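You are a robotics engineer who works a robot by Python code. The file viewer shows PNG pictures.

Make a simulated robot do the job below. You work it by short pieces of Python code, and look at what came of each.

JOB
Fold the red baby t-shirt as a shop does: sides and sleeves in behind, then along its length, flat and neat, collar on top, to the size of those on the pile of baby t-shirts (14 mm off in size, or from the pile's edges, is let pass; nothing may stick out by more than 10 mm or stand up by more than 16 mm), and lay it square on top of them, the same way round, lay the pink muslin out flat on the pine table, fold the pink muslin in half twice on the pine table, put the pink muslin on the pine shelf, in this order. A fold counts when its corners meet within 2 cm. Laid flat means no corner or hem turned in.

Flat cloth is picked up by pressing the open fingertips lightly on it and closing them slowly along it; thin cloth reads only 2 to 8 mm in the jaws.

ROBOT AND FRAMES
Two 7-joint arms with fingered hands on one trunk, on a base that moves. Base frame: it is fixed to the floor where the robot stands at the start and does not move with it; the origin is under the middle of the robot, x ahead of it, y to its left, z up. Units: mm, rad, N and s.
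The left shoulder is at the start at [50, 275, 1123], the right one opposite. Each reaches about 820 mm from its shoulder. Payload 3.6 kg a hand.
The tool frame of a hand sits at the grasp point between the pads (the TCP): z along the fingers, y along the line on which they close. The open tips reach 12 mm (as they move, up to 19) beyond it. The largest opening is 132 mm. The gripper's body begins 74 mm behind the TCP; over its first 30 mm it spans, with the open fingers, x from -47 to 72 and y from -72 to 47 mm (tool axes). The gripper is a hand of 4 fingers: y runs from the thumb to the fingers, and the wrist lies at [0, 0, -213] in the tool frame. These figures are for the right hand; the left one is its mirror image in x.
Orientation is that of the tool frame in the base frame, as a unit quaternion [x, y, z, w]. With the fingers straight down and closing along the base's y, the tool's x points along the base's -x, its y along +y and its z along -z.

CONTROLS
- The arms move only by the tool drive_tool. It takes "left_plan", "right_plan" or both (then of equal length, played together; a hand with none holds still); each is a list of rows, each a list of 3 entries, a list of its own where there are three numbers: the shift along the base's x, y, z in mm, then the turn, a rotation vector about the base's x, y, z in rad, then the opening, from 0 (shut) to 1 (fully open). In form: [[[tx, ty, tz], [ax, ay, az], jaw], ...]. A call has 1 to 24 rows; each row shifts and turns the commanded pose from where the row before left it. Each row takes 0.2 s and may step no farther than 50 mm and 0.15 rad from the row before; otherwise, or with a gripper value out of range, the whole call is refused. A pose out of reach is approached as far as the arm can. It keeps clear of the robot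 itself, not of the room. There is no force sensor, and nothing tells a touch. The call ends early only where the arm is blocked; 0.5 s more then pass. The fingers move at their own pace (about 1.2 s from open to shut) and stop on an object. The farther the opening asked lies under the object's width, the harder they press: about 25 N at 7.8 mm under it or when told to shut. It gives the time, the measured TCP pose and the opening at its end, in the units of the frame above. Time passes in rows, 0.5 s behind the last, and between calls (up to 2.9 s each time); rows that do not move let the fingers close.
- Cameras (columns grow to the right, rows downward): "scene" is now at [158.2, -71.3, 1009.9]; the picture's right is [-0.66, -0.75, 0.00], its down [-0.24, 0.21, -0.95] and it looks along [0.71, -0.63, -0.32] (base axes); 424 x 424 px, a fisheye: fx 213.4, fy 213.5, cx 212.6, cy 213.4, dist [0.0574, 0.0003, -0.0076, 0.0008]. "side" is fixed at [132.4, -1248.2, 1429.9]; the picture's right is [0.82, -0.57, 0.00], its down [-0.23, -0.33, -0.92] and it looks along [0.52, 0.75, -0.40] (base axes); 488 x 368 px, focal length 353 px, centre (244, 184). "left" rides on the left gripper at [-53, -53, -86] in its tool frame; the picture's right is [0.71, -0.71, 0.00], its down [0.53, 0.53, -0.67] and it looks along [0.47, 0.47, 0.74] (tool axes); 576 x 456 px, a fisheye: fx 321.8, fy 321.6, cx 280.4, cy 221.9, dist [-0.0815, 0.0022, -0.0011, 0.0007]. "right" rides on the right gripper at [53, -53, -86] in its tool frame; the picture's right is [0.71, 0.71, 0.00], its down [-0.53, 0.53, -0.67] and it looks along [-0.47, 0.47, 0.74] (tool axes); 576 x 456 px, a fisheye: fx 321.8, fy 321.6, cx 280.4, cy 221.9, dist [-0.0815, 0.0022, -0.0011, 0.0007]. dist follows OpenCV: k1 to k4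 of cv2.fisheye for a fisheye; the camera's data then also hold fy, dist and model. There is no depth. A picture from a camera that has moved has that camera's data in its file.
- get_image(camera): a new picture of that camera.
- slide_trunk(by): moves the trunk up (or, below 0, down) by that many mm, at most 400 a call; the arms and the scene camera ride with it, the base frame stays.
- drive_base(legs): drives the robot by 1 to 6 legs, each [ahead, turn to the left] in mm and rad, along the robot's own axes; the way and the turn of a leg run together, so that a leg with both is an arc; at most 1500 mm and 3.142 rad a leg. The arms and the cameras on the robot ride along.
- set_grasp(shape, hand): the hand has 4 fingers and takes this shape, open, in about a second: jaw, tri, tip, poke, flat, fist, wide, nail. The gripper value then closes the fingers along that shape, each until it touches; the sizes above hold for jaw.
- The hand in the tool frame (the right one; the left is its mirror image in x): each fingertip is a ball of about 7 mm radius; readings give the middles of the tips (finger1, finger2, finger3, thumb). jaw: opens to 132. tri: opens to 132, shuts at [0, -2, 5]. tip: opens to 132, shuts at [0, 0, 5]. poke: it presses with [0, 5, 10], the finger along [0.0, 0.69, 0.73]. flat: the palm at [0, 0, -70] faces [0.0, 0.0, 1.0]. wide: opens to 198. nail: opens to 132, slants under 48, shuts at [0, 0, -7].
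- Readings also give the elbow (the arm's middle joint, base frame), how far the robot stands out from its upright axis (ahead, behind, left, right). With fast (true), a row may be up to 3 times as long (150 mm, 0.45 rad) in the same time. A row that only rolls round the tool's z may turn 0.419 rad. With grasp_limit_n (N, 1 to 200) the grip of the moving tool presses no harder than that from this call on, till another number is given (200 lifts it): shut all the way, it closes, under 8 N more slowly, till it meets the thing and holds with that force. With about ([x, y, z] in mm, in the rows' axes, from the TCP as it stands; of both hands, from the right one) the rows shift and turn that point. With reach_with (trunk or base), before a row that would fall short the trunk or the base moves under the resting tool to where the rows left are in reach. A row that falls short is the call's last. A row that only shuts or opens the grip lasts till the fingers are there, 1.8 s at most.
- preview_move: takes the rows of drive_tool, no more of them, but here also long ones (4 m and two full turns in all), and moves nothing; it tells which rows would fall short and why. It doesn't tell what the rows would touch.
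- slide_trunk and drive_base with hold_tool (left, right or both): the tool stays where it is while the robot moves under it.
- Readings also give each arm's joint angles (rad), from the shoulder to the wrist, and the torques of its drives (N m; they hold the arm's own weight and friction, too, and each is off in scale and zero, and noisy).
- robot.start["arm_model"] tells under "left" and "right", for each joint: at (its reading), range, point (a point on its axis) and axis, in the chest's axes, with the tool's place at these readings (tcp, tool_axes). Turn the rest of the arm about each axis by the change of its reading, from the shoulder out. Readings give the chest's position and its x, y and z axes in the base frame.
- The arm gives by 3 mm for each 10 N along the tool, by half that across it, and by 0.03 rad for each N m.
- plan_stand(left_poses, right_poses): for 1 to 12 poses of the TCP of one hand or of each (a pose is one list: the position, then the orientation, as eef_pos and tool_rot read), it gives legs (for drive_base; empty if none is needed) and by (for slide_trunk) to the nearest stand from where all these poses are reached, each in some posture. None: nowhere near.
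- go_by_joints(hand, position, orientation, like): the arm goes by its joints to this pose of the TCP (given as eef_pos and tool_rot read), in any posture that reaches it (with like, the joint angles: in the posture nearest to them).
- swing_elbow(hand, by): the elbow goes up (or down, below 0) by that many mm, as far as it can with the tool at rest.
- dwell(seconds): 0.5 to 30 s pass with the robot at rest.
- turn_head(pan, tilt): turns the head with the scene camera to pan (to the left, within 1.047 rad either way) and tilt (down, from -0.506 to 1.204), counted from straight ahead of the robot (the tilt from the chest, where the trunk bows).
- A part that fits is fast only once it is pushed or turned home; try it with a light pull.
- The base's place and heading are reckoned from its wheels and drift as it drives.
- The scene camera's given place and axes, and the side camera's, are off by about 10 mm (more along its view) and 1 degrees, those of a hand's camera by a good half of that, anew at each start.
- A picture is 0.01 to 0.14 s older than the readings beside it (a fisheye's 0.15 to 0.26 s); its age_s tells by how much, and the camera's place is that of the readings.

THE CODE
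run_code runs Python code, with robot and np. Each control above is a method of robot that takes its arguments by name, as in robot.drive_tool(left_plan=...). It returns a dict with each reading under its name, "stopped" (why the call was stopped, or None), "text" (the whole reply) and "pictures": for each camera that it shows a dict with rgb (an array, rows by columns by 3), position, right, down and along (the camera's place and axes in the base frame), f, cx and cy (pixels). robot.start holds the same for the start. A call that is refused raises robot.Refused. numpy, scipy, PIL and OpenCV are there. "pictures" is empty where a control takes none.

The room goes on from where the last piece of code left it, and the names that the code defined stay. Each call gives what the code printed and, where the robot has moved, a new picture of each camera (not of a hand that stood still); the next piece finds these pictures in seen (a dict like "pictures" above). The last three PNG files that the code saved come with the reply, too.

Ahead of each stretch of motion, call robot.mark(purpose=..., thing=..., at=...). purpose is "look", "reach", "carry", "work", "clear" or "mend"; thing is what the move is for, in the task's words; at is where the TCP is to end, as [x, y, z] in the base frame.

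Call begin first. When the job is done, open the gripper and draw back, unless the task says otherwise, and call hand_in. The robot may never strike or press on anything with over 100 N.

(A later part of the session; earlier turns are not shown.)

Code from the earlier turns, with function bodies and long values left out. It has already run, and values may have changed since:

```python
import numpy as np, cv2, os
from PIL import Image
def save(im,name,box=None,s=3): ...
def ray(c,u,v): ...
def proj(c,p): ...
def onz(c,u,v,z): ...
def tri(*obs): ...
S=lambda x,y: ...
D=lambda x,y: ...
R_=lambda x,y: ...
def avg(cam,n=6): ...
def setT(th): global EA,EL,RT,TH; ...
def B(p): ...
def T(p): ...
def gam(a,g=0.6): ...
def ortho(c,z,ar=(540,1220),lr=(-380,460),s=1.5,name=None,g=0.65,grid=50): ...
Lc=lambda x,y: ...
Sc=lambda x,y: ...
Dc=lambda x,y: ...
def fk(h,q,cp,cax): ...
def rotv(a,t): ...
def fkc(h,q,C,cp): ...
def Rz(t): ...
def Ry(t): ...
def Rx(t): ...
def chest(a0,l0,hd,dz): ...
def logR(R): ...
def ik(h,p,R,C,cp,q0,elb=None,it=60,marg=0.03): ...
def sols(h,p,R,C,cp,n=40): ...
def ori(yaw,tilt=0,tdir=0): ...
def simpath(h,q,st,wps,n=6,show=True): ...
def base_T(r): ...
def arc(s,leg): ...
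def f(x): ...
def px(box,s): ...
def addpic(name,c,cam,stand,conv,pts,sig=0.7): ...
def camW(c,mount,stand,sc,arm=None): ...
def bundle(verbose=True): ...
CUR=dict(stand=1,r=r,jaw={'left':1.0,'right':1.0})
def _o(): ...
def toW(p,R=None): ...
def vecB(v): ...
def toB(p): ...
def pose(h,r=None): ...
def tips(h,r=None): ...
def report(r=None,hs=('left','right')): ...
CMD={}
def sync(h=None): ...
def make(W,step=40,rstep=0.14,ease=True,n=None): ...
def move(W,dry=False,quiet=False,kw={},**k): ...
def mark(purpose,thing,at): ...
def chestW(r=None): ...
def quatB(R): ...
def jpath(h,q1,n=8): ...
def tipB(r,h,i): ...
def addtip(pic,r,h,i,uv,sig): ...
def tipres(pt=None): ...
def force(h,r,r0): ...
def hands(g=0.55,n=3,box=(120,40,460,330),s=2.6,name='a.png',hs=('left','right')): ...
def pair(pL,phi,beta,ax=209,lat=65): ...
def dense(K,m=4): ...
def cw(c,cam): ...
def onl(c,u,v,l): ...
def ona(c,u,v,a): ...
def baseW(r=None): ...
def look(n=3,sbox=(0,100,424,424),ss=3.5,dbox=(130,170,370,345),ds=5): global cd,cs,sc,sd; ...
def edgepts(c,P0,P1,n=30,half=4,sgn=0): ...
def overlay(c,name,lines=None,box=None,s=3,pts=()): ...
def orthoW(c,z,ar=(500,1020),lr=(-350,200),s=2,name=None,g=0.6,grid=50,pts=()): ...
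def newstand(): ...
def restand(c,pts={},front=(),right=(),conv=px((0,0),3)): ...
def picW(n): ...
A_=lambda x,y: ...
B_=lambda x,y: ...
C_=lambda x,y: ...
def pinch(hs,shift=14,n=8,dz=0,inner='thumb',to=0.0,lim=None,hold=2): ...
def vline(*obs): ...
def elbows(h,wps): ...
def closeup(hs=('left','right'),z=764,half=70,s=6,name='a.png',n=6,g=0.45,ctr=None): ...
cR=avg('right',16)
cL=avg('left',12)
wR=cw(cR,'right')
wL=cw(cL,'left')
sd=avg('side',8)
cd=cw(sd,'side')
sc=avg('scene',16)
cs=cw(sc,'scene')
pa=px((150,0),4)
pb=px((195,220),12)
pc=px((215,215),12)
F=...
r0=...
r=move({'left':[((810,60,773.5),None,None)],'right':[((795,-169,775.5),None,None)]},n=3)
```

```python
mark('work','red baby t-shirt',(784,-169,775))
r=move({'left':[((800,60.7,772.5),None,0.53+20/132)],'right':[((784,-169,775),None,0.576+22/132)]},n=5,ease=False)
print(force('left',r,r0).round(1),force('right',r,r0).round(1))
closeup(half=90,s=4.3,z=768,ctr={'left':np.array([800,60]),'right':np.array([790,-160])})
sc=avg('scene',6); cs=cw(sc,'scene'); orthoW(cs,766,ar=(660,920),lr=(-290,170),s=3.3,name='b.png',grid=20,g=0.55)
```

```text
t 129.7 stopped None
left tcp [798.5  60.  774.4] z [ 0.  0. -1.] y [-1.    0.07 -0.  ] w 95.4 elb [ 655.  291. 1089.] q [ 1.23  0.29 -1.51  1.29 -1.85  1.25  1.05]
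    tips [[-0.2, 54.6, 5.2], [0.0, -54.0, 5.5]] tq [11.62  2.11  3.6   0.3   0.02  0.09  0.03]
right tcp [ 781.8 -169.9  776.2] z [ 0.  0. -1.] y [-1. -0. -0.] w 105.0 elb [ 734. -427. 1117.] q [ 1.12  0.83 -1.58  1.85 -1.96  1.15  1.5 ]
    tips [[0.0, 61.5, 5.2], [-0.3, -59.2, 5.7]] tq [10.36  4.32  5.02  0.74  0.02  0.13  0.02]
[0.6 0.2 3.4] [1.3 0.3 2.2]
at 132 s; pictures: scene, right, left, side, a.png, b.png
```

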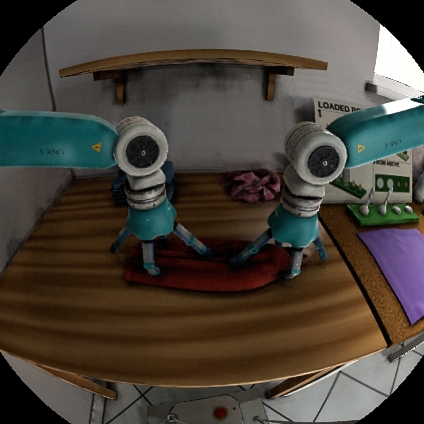

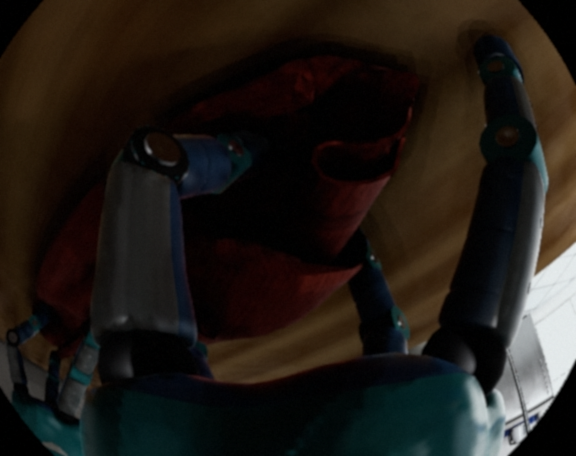

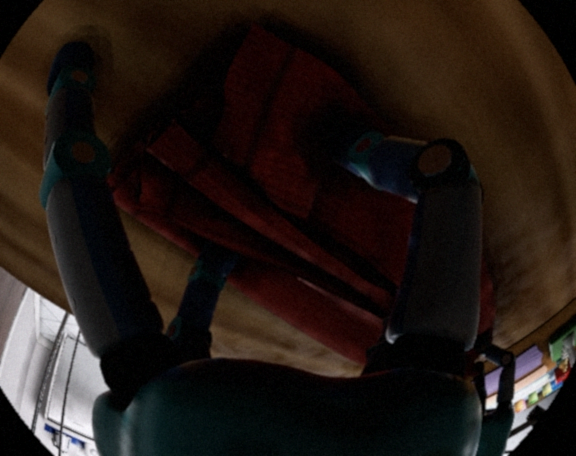

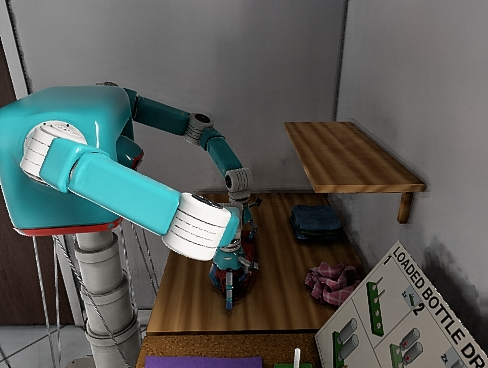

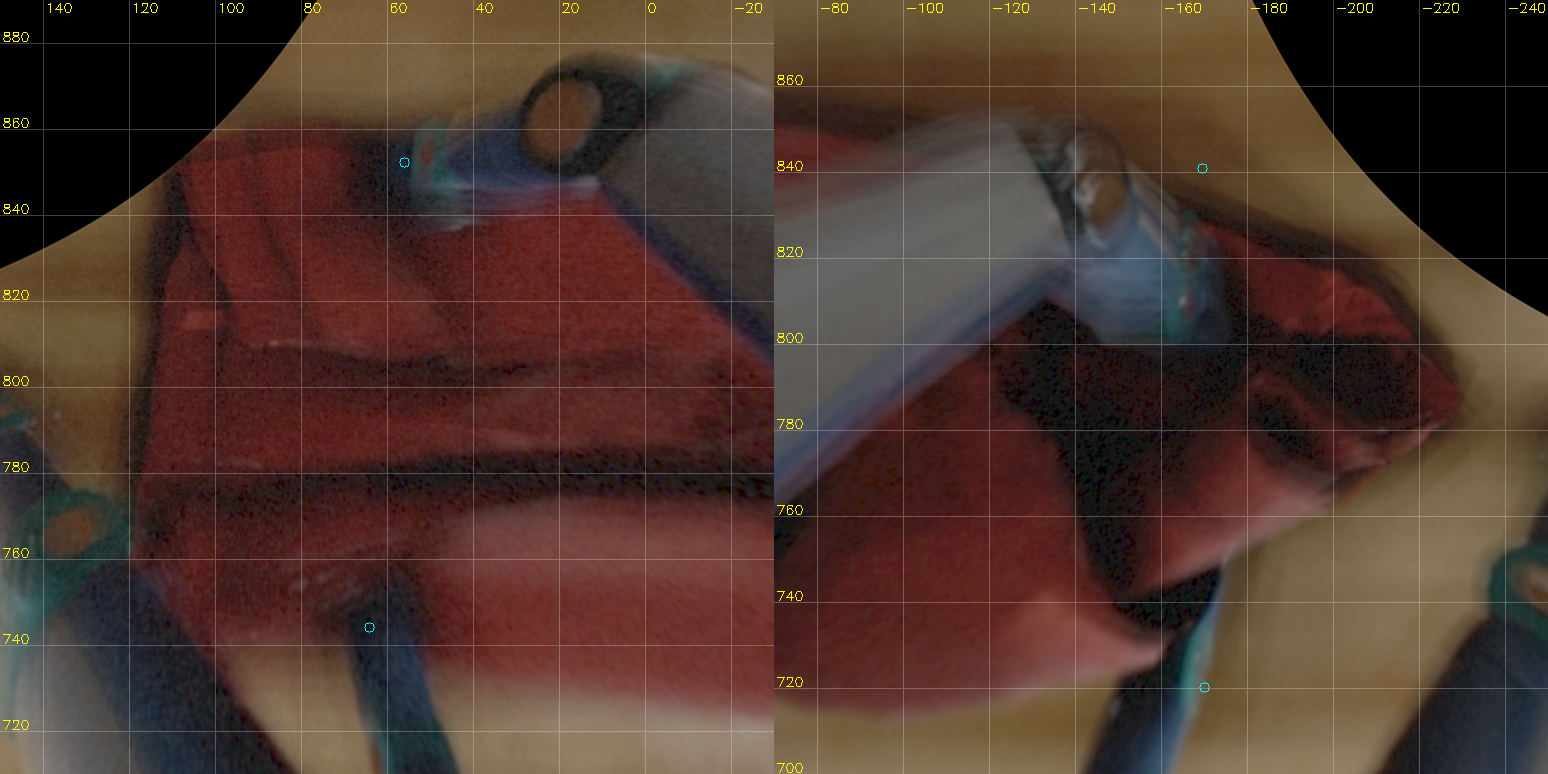

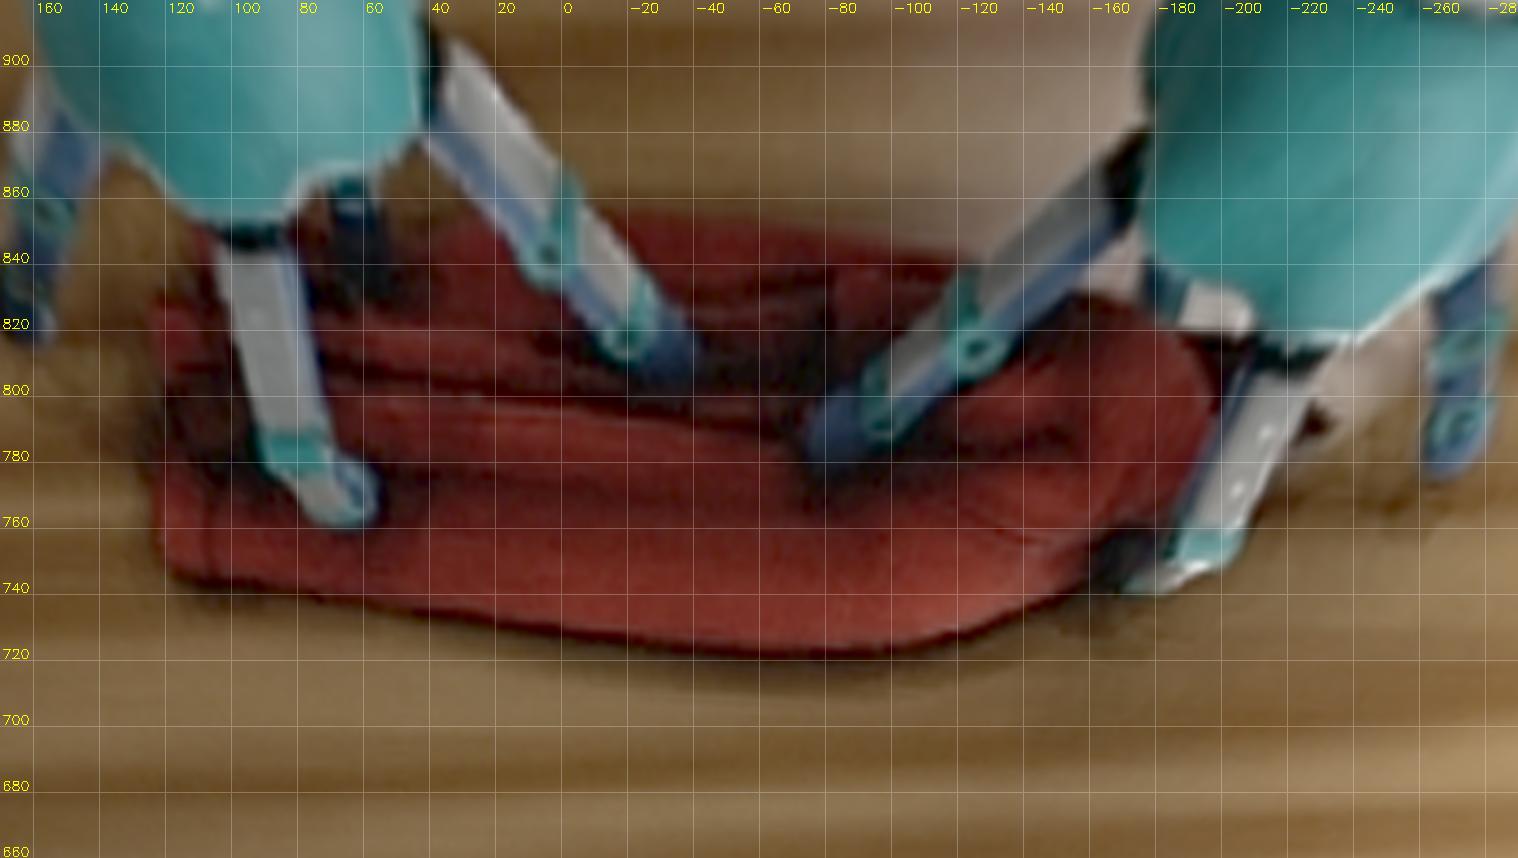

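```python
print(r['text'][:1800])
g=robot.get_image(camera='right'); print(g['text'][:1800])
look(4,sbox=(80,170,360,320),ss=5.5,dbox=(180,220,300,320),ds=9)
hands(g=0.42,n=4,box=(0,0,576,456),s=1.5,name='c.png')
```

```text
t: 129.7
left_eef_pos: [693.7, -402.5, 774.4]
left_tool_rot: [-0.435, 0.901, 0.0, 0.001]
left_gripper_width: 95.4
left_shape: tip
left_fingertips: [[-94.8, 0.2, -7.9], [-0.2, 54.6, 5.2], [92.2, -0.8, -6.4], [0.0, -54.0, 5.5]]
left_joint angles: [1.23, 0.29, -1.508, 1.29, -1.85, 1.248, 1.049]
left_joint torques: [11.62, 2.11, 3.6, 0.3, 0.02, 0.09, 0.03]
left_elbow: [705.9, -131.0, 1089.1]
right_eef_pos: [550.2, -582.8, 776.2]
right_tool_rot: [-0.467, 0.884, -0.001, 0.002]
right_gripper_width: 105.0
right_shape: tip
right_fingertips: [[91.5, 0.1, -5.5], [0.0, 61.5, 5.2], [-95.7, -0.3, -10.4], [-0.3, -59.2, 5.7]]
right_joint angles: [1.124, 0.833, -1.581, 1.847, -1.957, 1.154, 1.496]
right_joint torques: [10.36, 4.32, 5.02, 0.74, 0.02, 0.13, 0.02]
right_elbow: [365.1, -768.1, 1117.3]
left joints allow a turn about the tool's z of: [4.014, -2.443]
right joints allow a turn about the tool's z of: [2.269, -4.712]
trunk travel left (down, up): [-465.0, 211.0]
robot x, y, heading: [282.3, -239.3, -0.436]
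stands out: [530.0, 260.0, 360.0, 510.0]
chest position: [288.1, -243.4, 1187.2]
chest axes: [[0.9061, -0.4228, -0.0177], [0.4228, 0.9062, -0.0001], [0.016, -0.0074, 0.9998]]
head pan, tilt: [-0.199, 0.649]
taken
at 132 s; pictures: a.png, b.png, c.png
```

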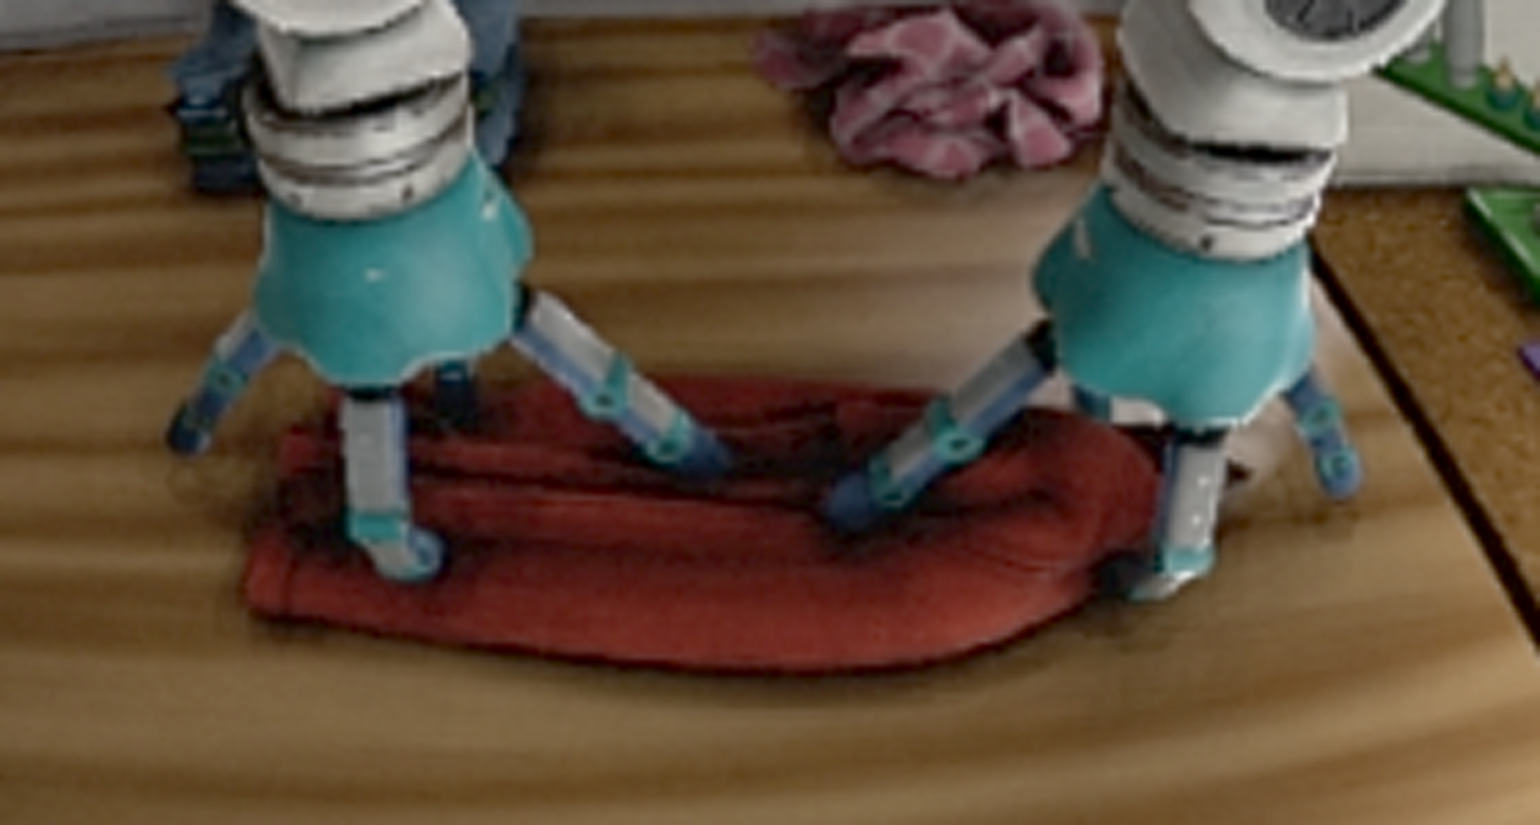

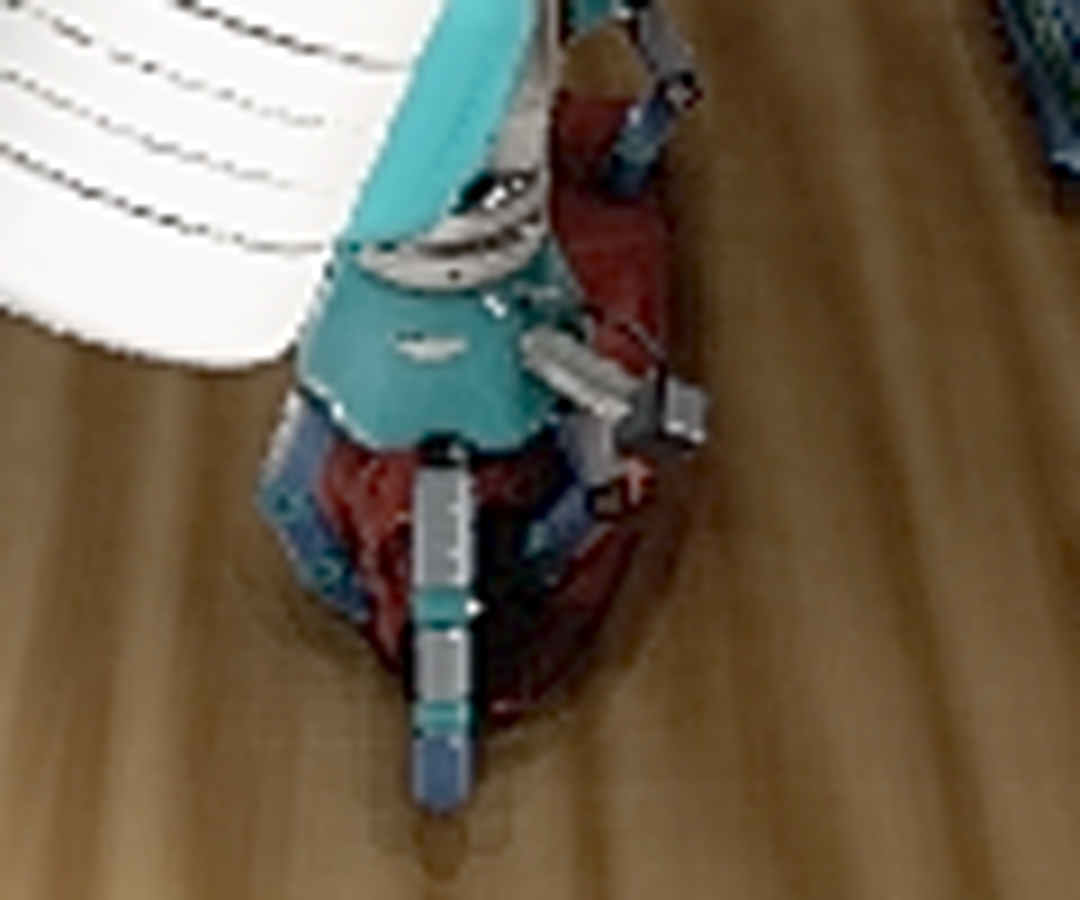

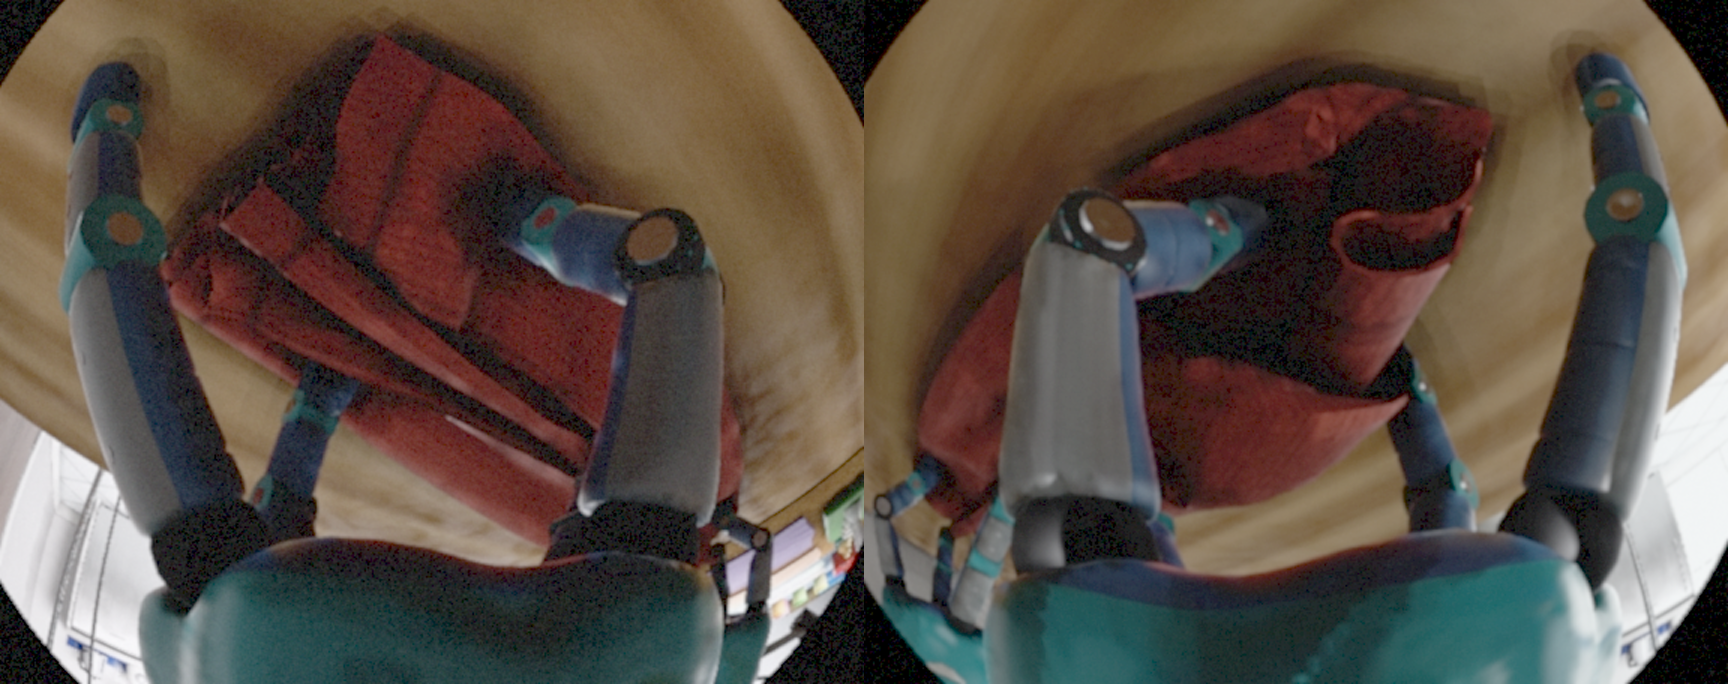

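```python
print(g.keys())
cR=avg('right',12); cL=avg('left',12); wR=cw(cR,'right'); wL=cw(cL,'left'); print(wR['position'],wL['position'])
i1=orthoW(wL,768,ar=(700,890),lr=(-40,150),s=4,grid=20,g=0.4); i2=orthoW(wR,768,ar=(700,890),lr=(-250,-60),s=4,grid=20,g=0.36)
Image.fromarray(np.hstack([i1,i2])).save('a.png')
orthoW(cs,766,ar=(660,920),lr=(-290,170),s=3.3,name='b.png',grid=20,g=0.5)
save(gam(cR['rgb'],0.33),'c.png',(130,20,460,380),3.2)
```

```text
dict_keys(['stopped', 'text', 'taken', 'pictures'])
[ 833.04 -214.37  865.05] [854.37 108.13 866.54]
at 132 s; pictures: a.png, b.png, c.png
```

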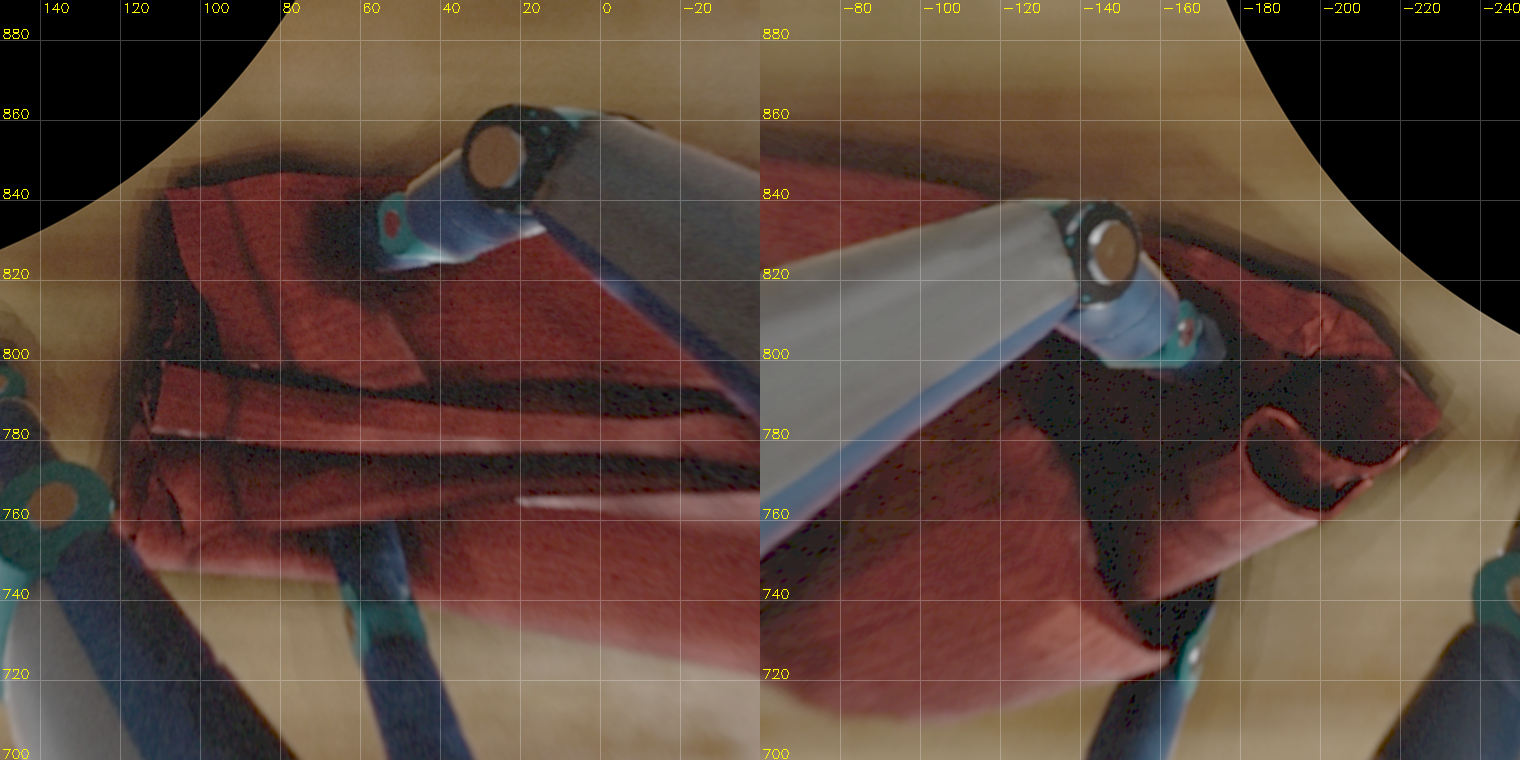

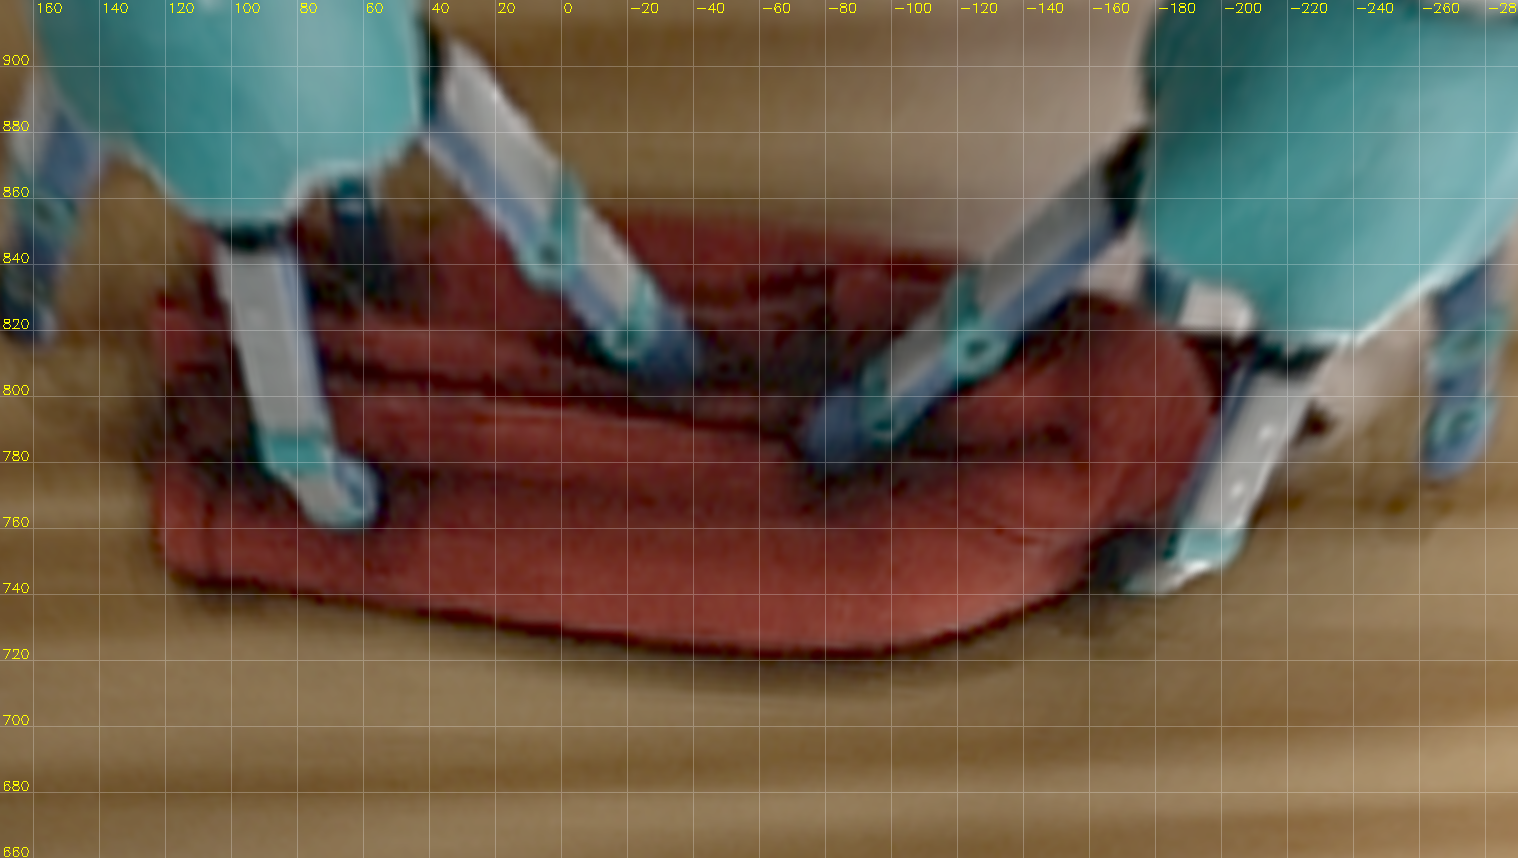

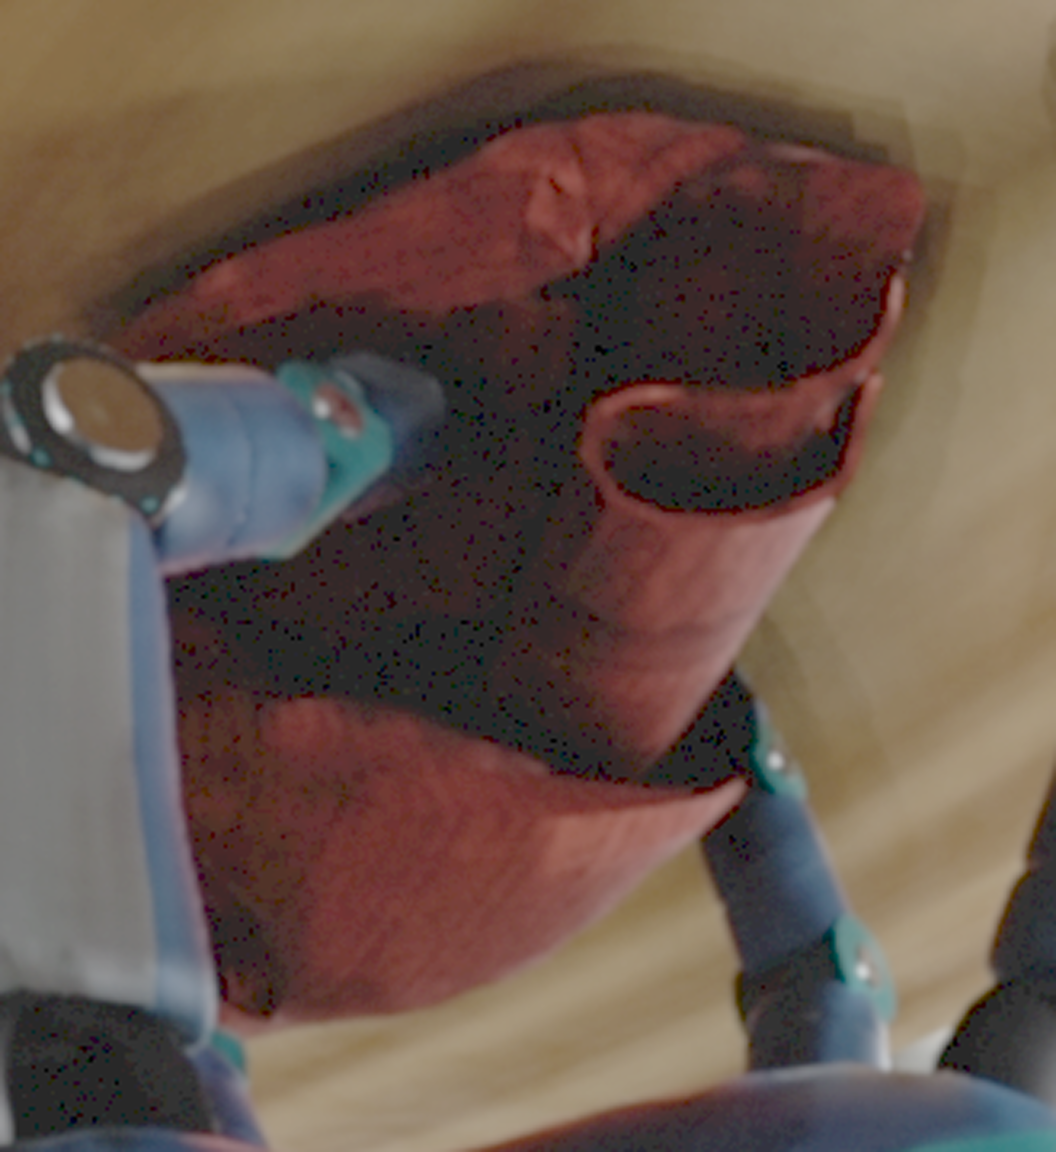

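```python
mark('mend','red baby t-shirt',(784,-169,795))
jl,jr=0.735,0.80
Z=[0,0,0]
r=robot.drive_tool(left_plan=[[Z,Z,jl],[[0,0,3],Z,jl],[[0,0,6],Z,jl],[[0,0,8],Z,jl],[[0,0,6],Z,jl]],
                   right_plan=[[Z,Z,jr],[[0,0,3],Z,jr],[[0,0,6],Z,jr],[[0,0,8],Z,jr],[[0,0,6],Z,jr]])
CUR['r']=r
for h,j in (('left',jl),('right',jr)): CMD[h]=(CMD[h][0]+[0,0,23],CMD[h][1]); CUR['jaw'][h]=j
report(r)
def both(zl=768,zr=770,g=0.42,name='a.png',cl=(805,55),cr=(790,-155),half=95,s=4):
    global cR,cL,wR,wL
    cR=avg('right',8); cL=avg('left',8); wR=cw(cR,'right'); wL=cw(cL,'left')
    i1=orthoW(wL,zl,ar=(cl[0]-half,cl[0]+half),lr=(cl[1]-half,cl[1]+half),s=s,grid=20,g=g); i2=orthoW(wR,zr,ar=(cr[0]-half,cr[0]+half),lr=(cr[1]-half,cr[1]+half),s=s,grid=20,g=g)
    Image.fromarray(np.hstack([i1,i2])).save(name)
sc=avg('scene',10); sc=avg('scene',6); cs=cw(sc,'scene'); both(); orthoW(cs,766,ar=(660,920),lr=(-290,170),s=3.3,name='b.png',grid=20,g=0.5)
```

```text
t 133.8 stopped None
left tcp [799.8  60.  796. ] z [ 0.  0. -1.] y [-1.    0.07 -0.  ] w 95.1 elb [ 659.  296. 1101.] q [ 1.26  0.32 -1.49  1.34 -1.83  1.28  1.07]
    tips [[-0.2, 54.6, 5.2], [0.1, -54.8, 5.3]] tq [12.96  1.91  4.78 -0.26 -0.06 -0.05  0.01]
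right tcp [ 781.9 -170.6  797.7] z [ 0.  0. -1.] y [-1. -0. -0.] w 106.2 elb [ 735. -432. 1129.] q [ 1.15  0.86 -1.56  1.9  -1.93  1.19  1.5 ]
    tips [[0.4, 60.3, 5.5], [0.0, -59.8, 4.5]] tq [12.04  3.84  5.94  0.82  0.09  0.14 -0.08]
at 134 s; pictures: scene, right, left, side, a.png, b.png
```

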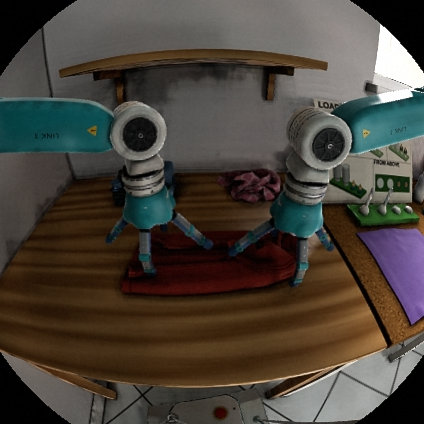

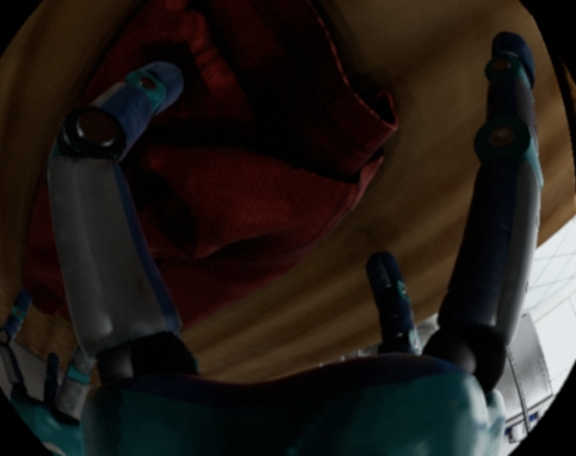

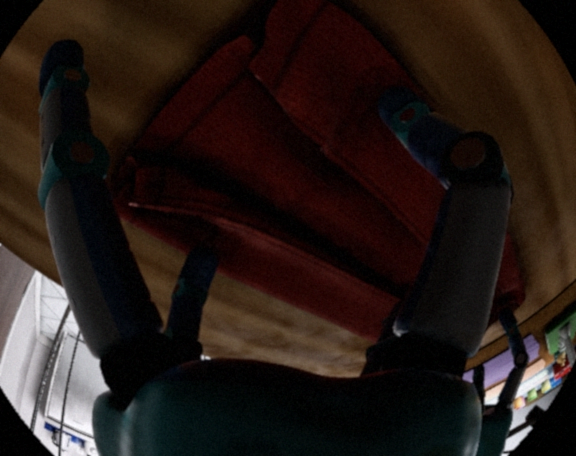

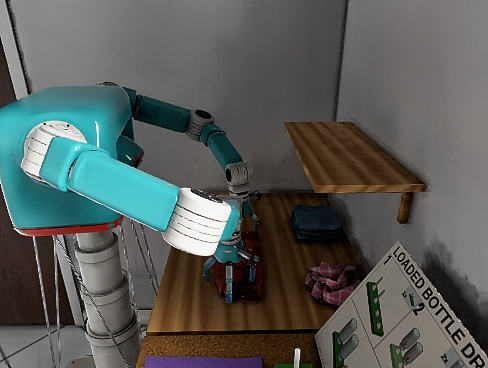

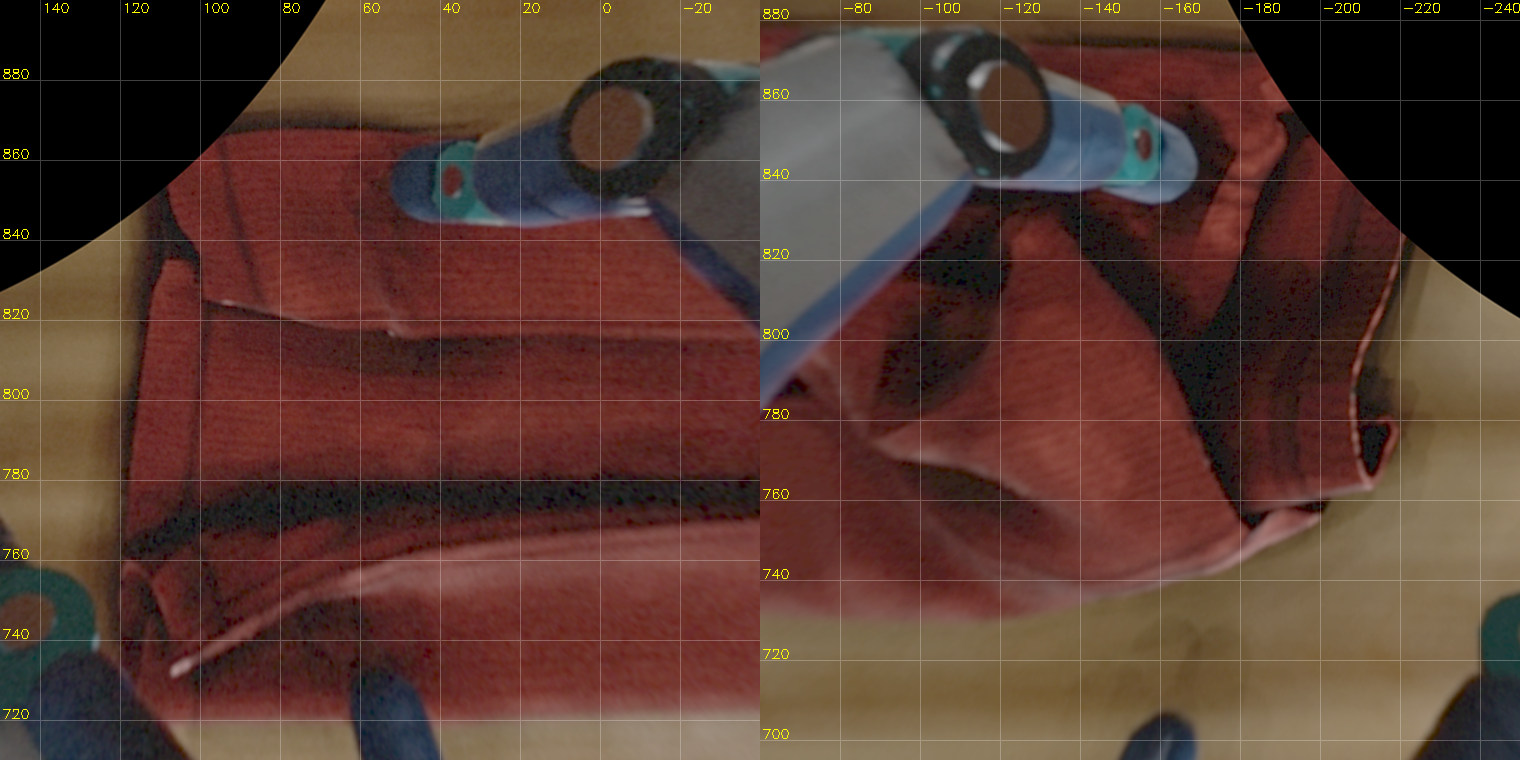

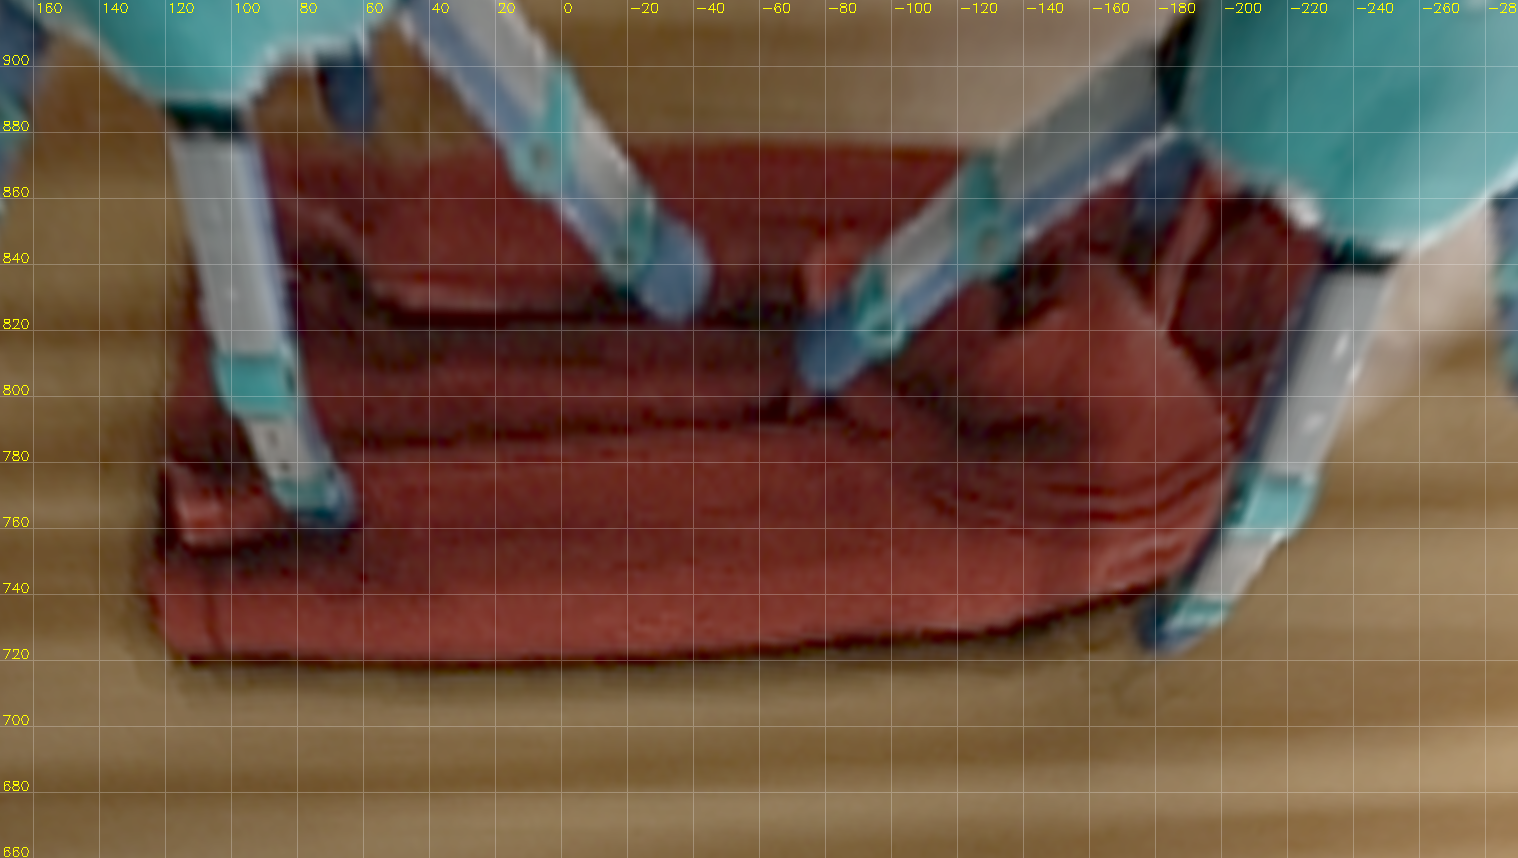

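```python
cR=avg('right',24); wR=cw(cR,'right')
save(gam(cR['rgb'],0.36),'a.png',(130,0,460,330),3.6)
sd=avg('side',8); cd=cw(sd,'side'); save(gam(sd['rgb'],0.5),'b.png',(195,240,285,320),12)
sc=avg('scene',16); cs=cw(sc,'scene'); save(gam(sc['rgb'],0.45),'c.png',(225,215,335,300),12)
print(wR['position'])
```

```text
[ 833.12 -214.67  886.55]
at 134 s; pictures: a.png, b.png, c.png
```

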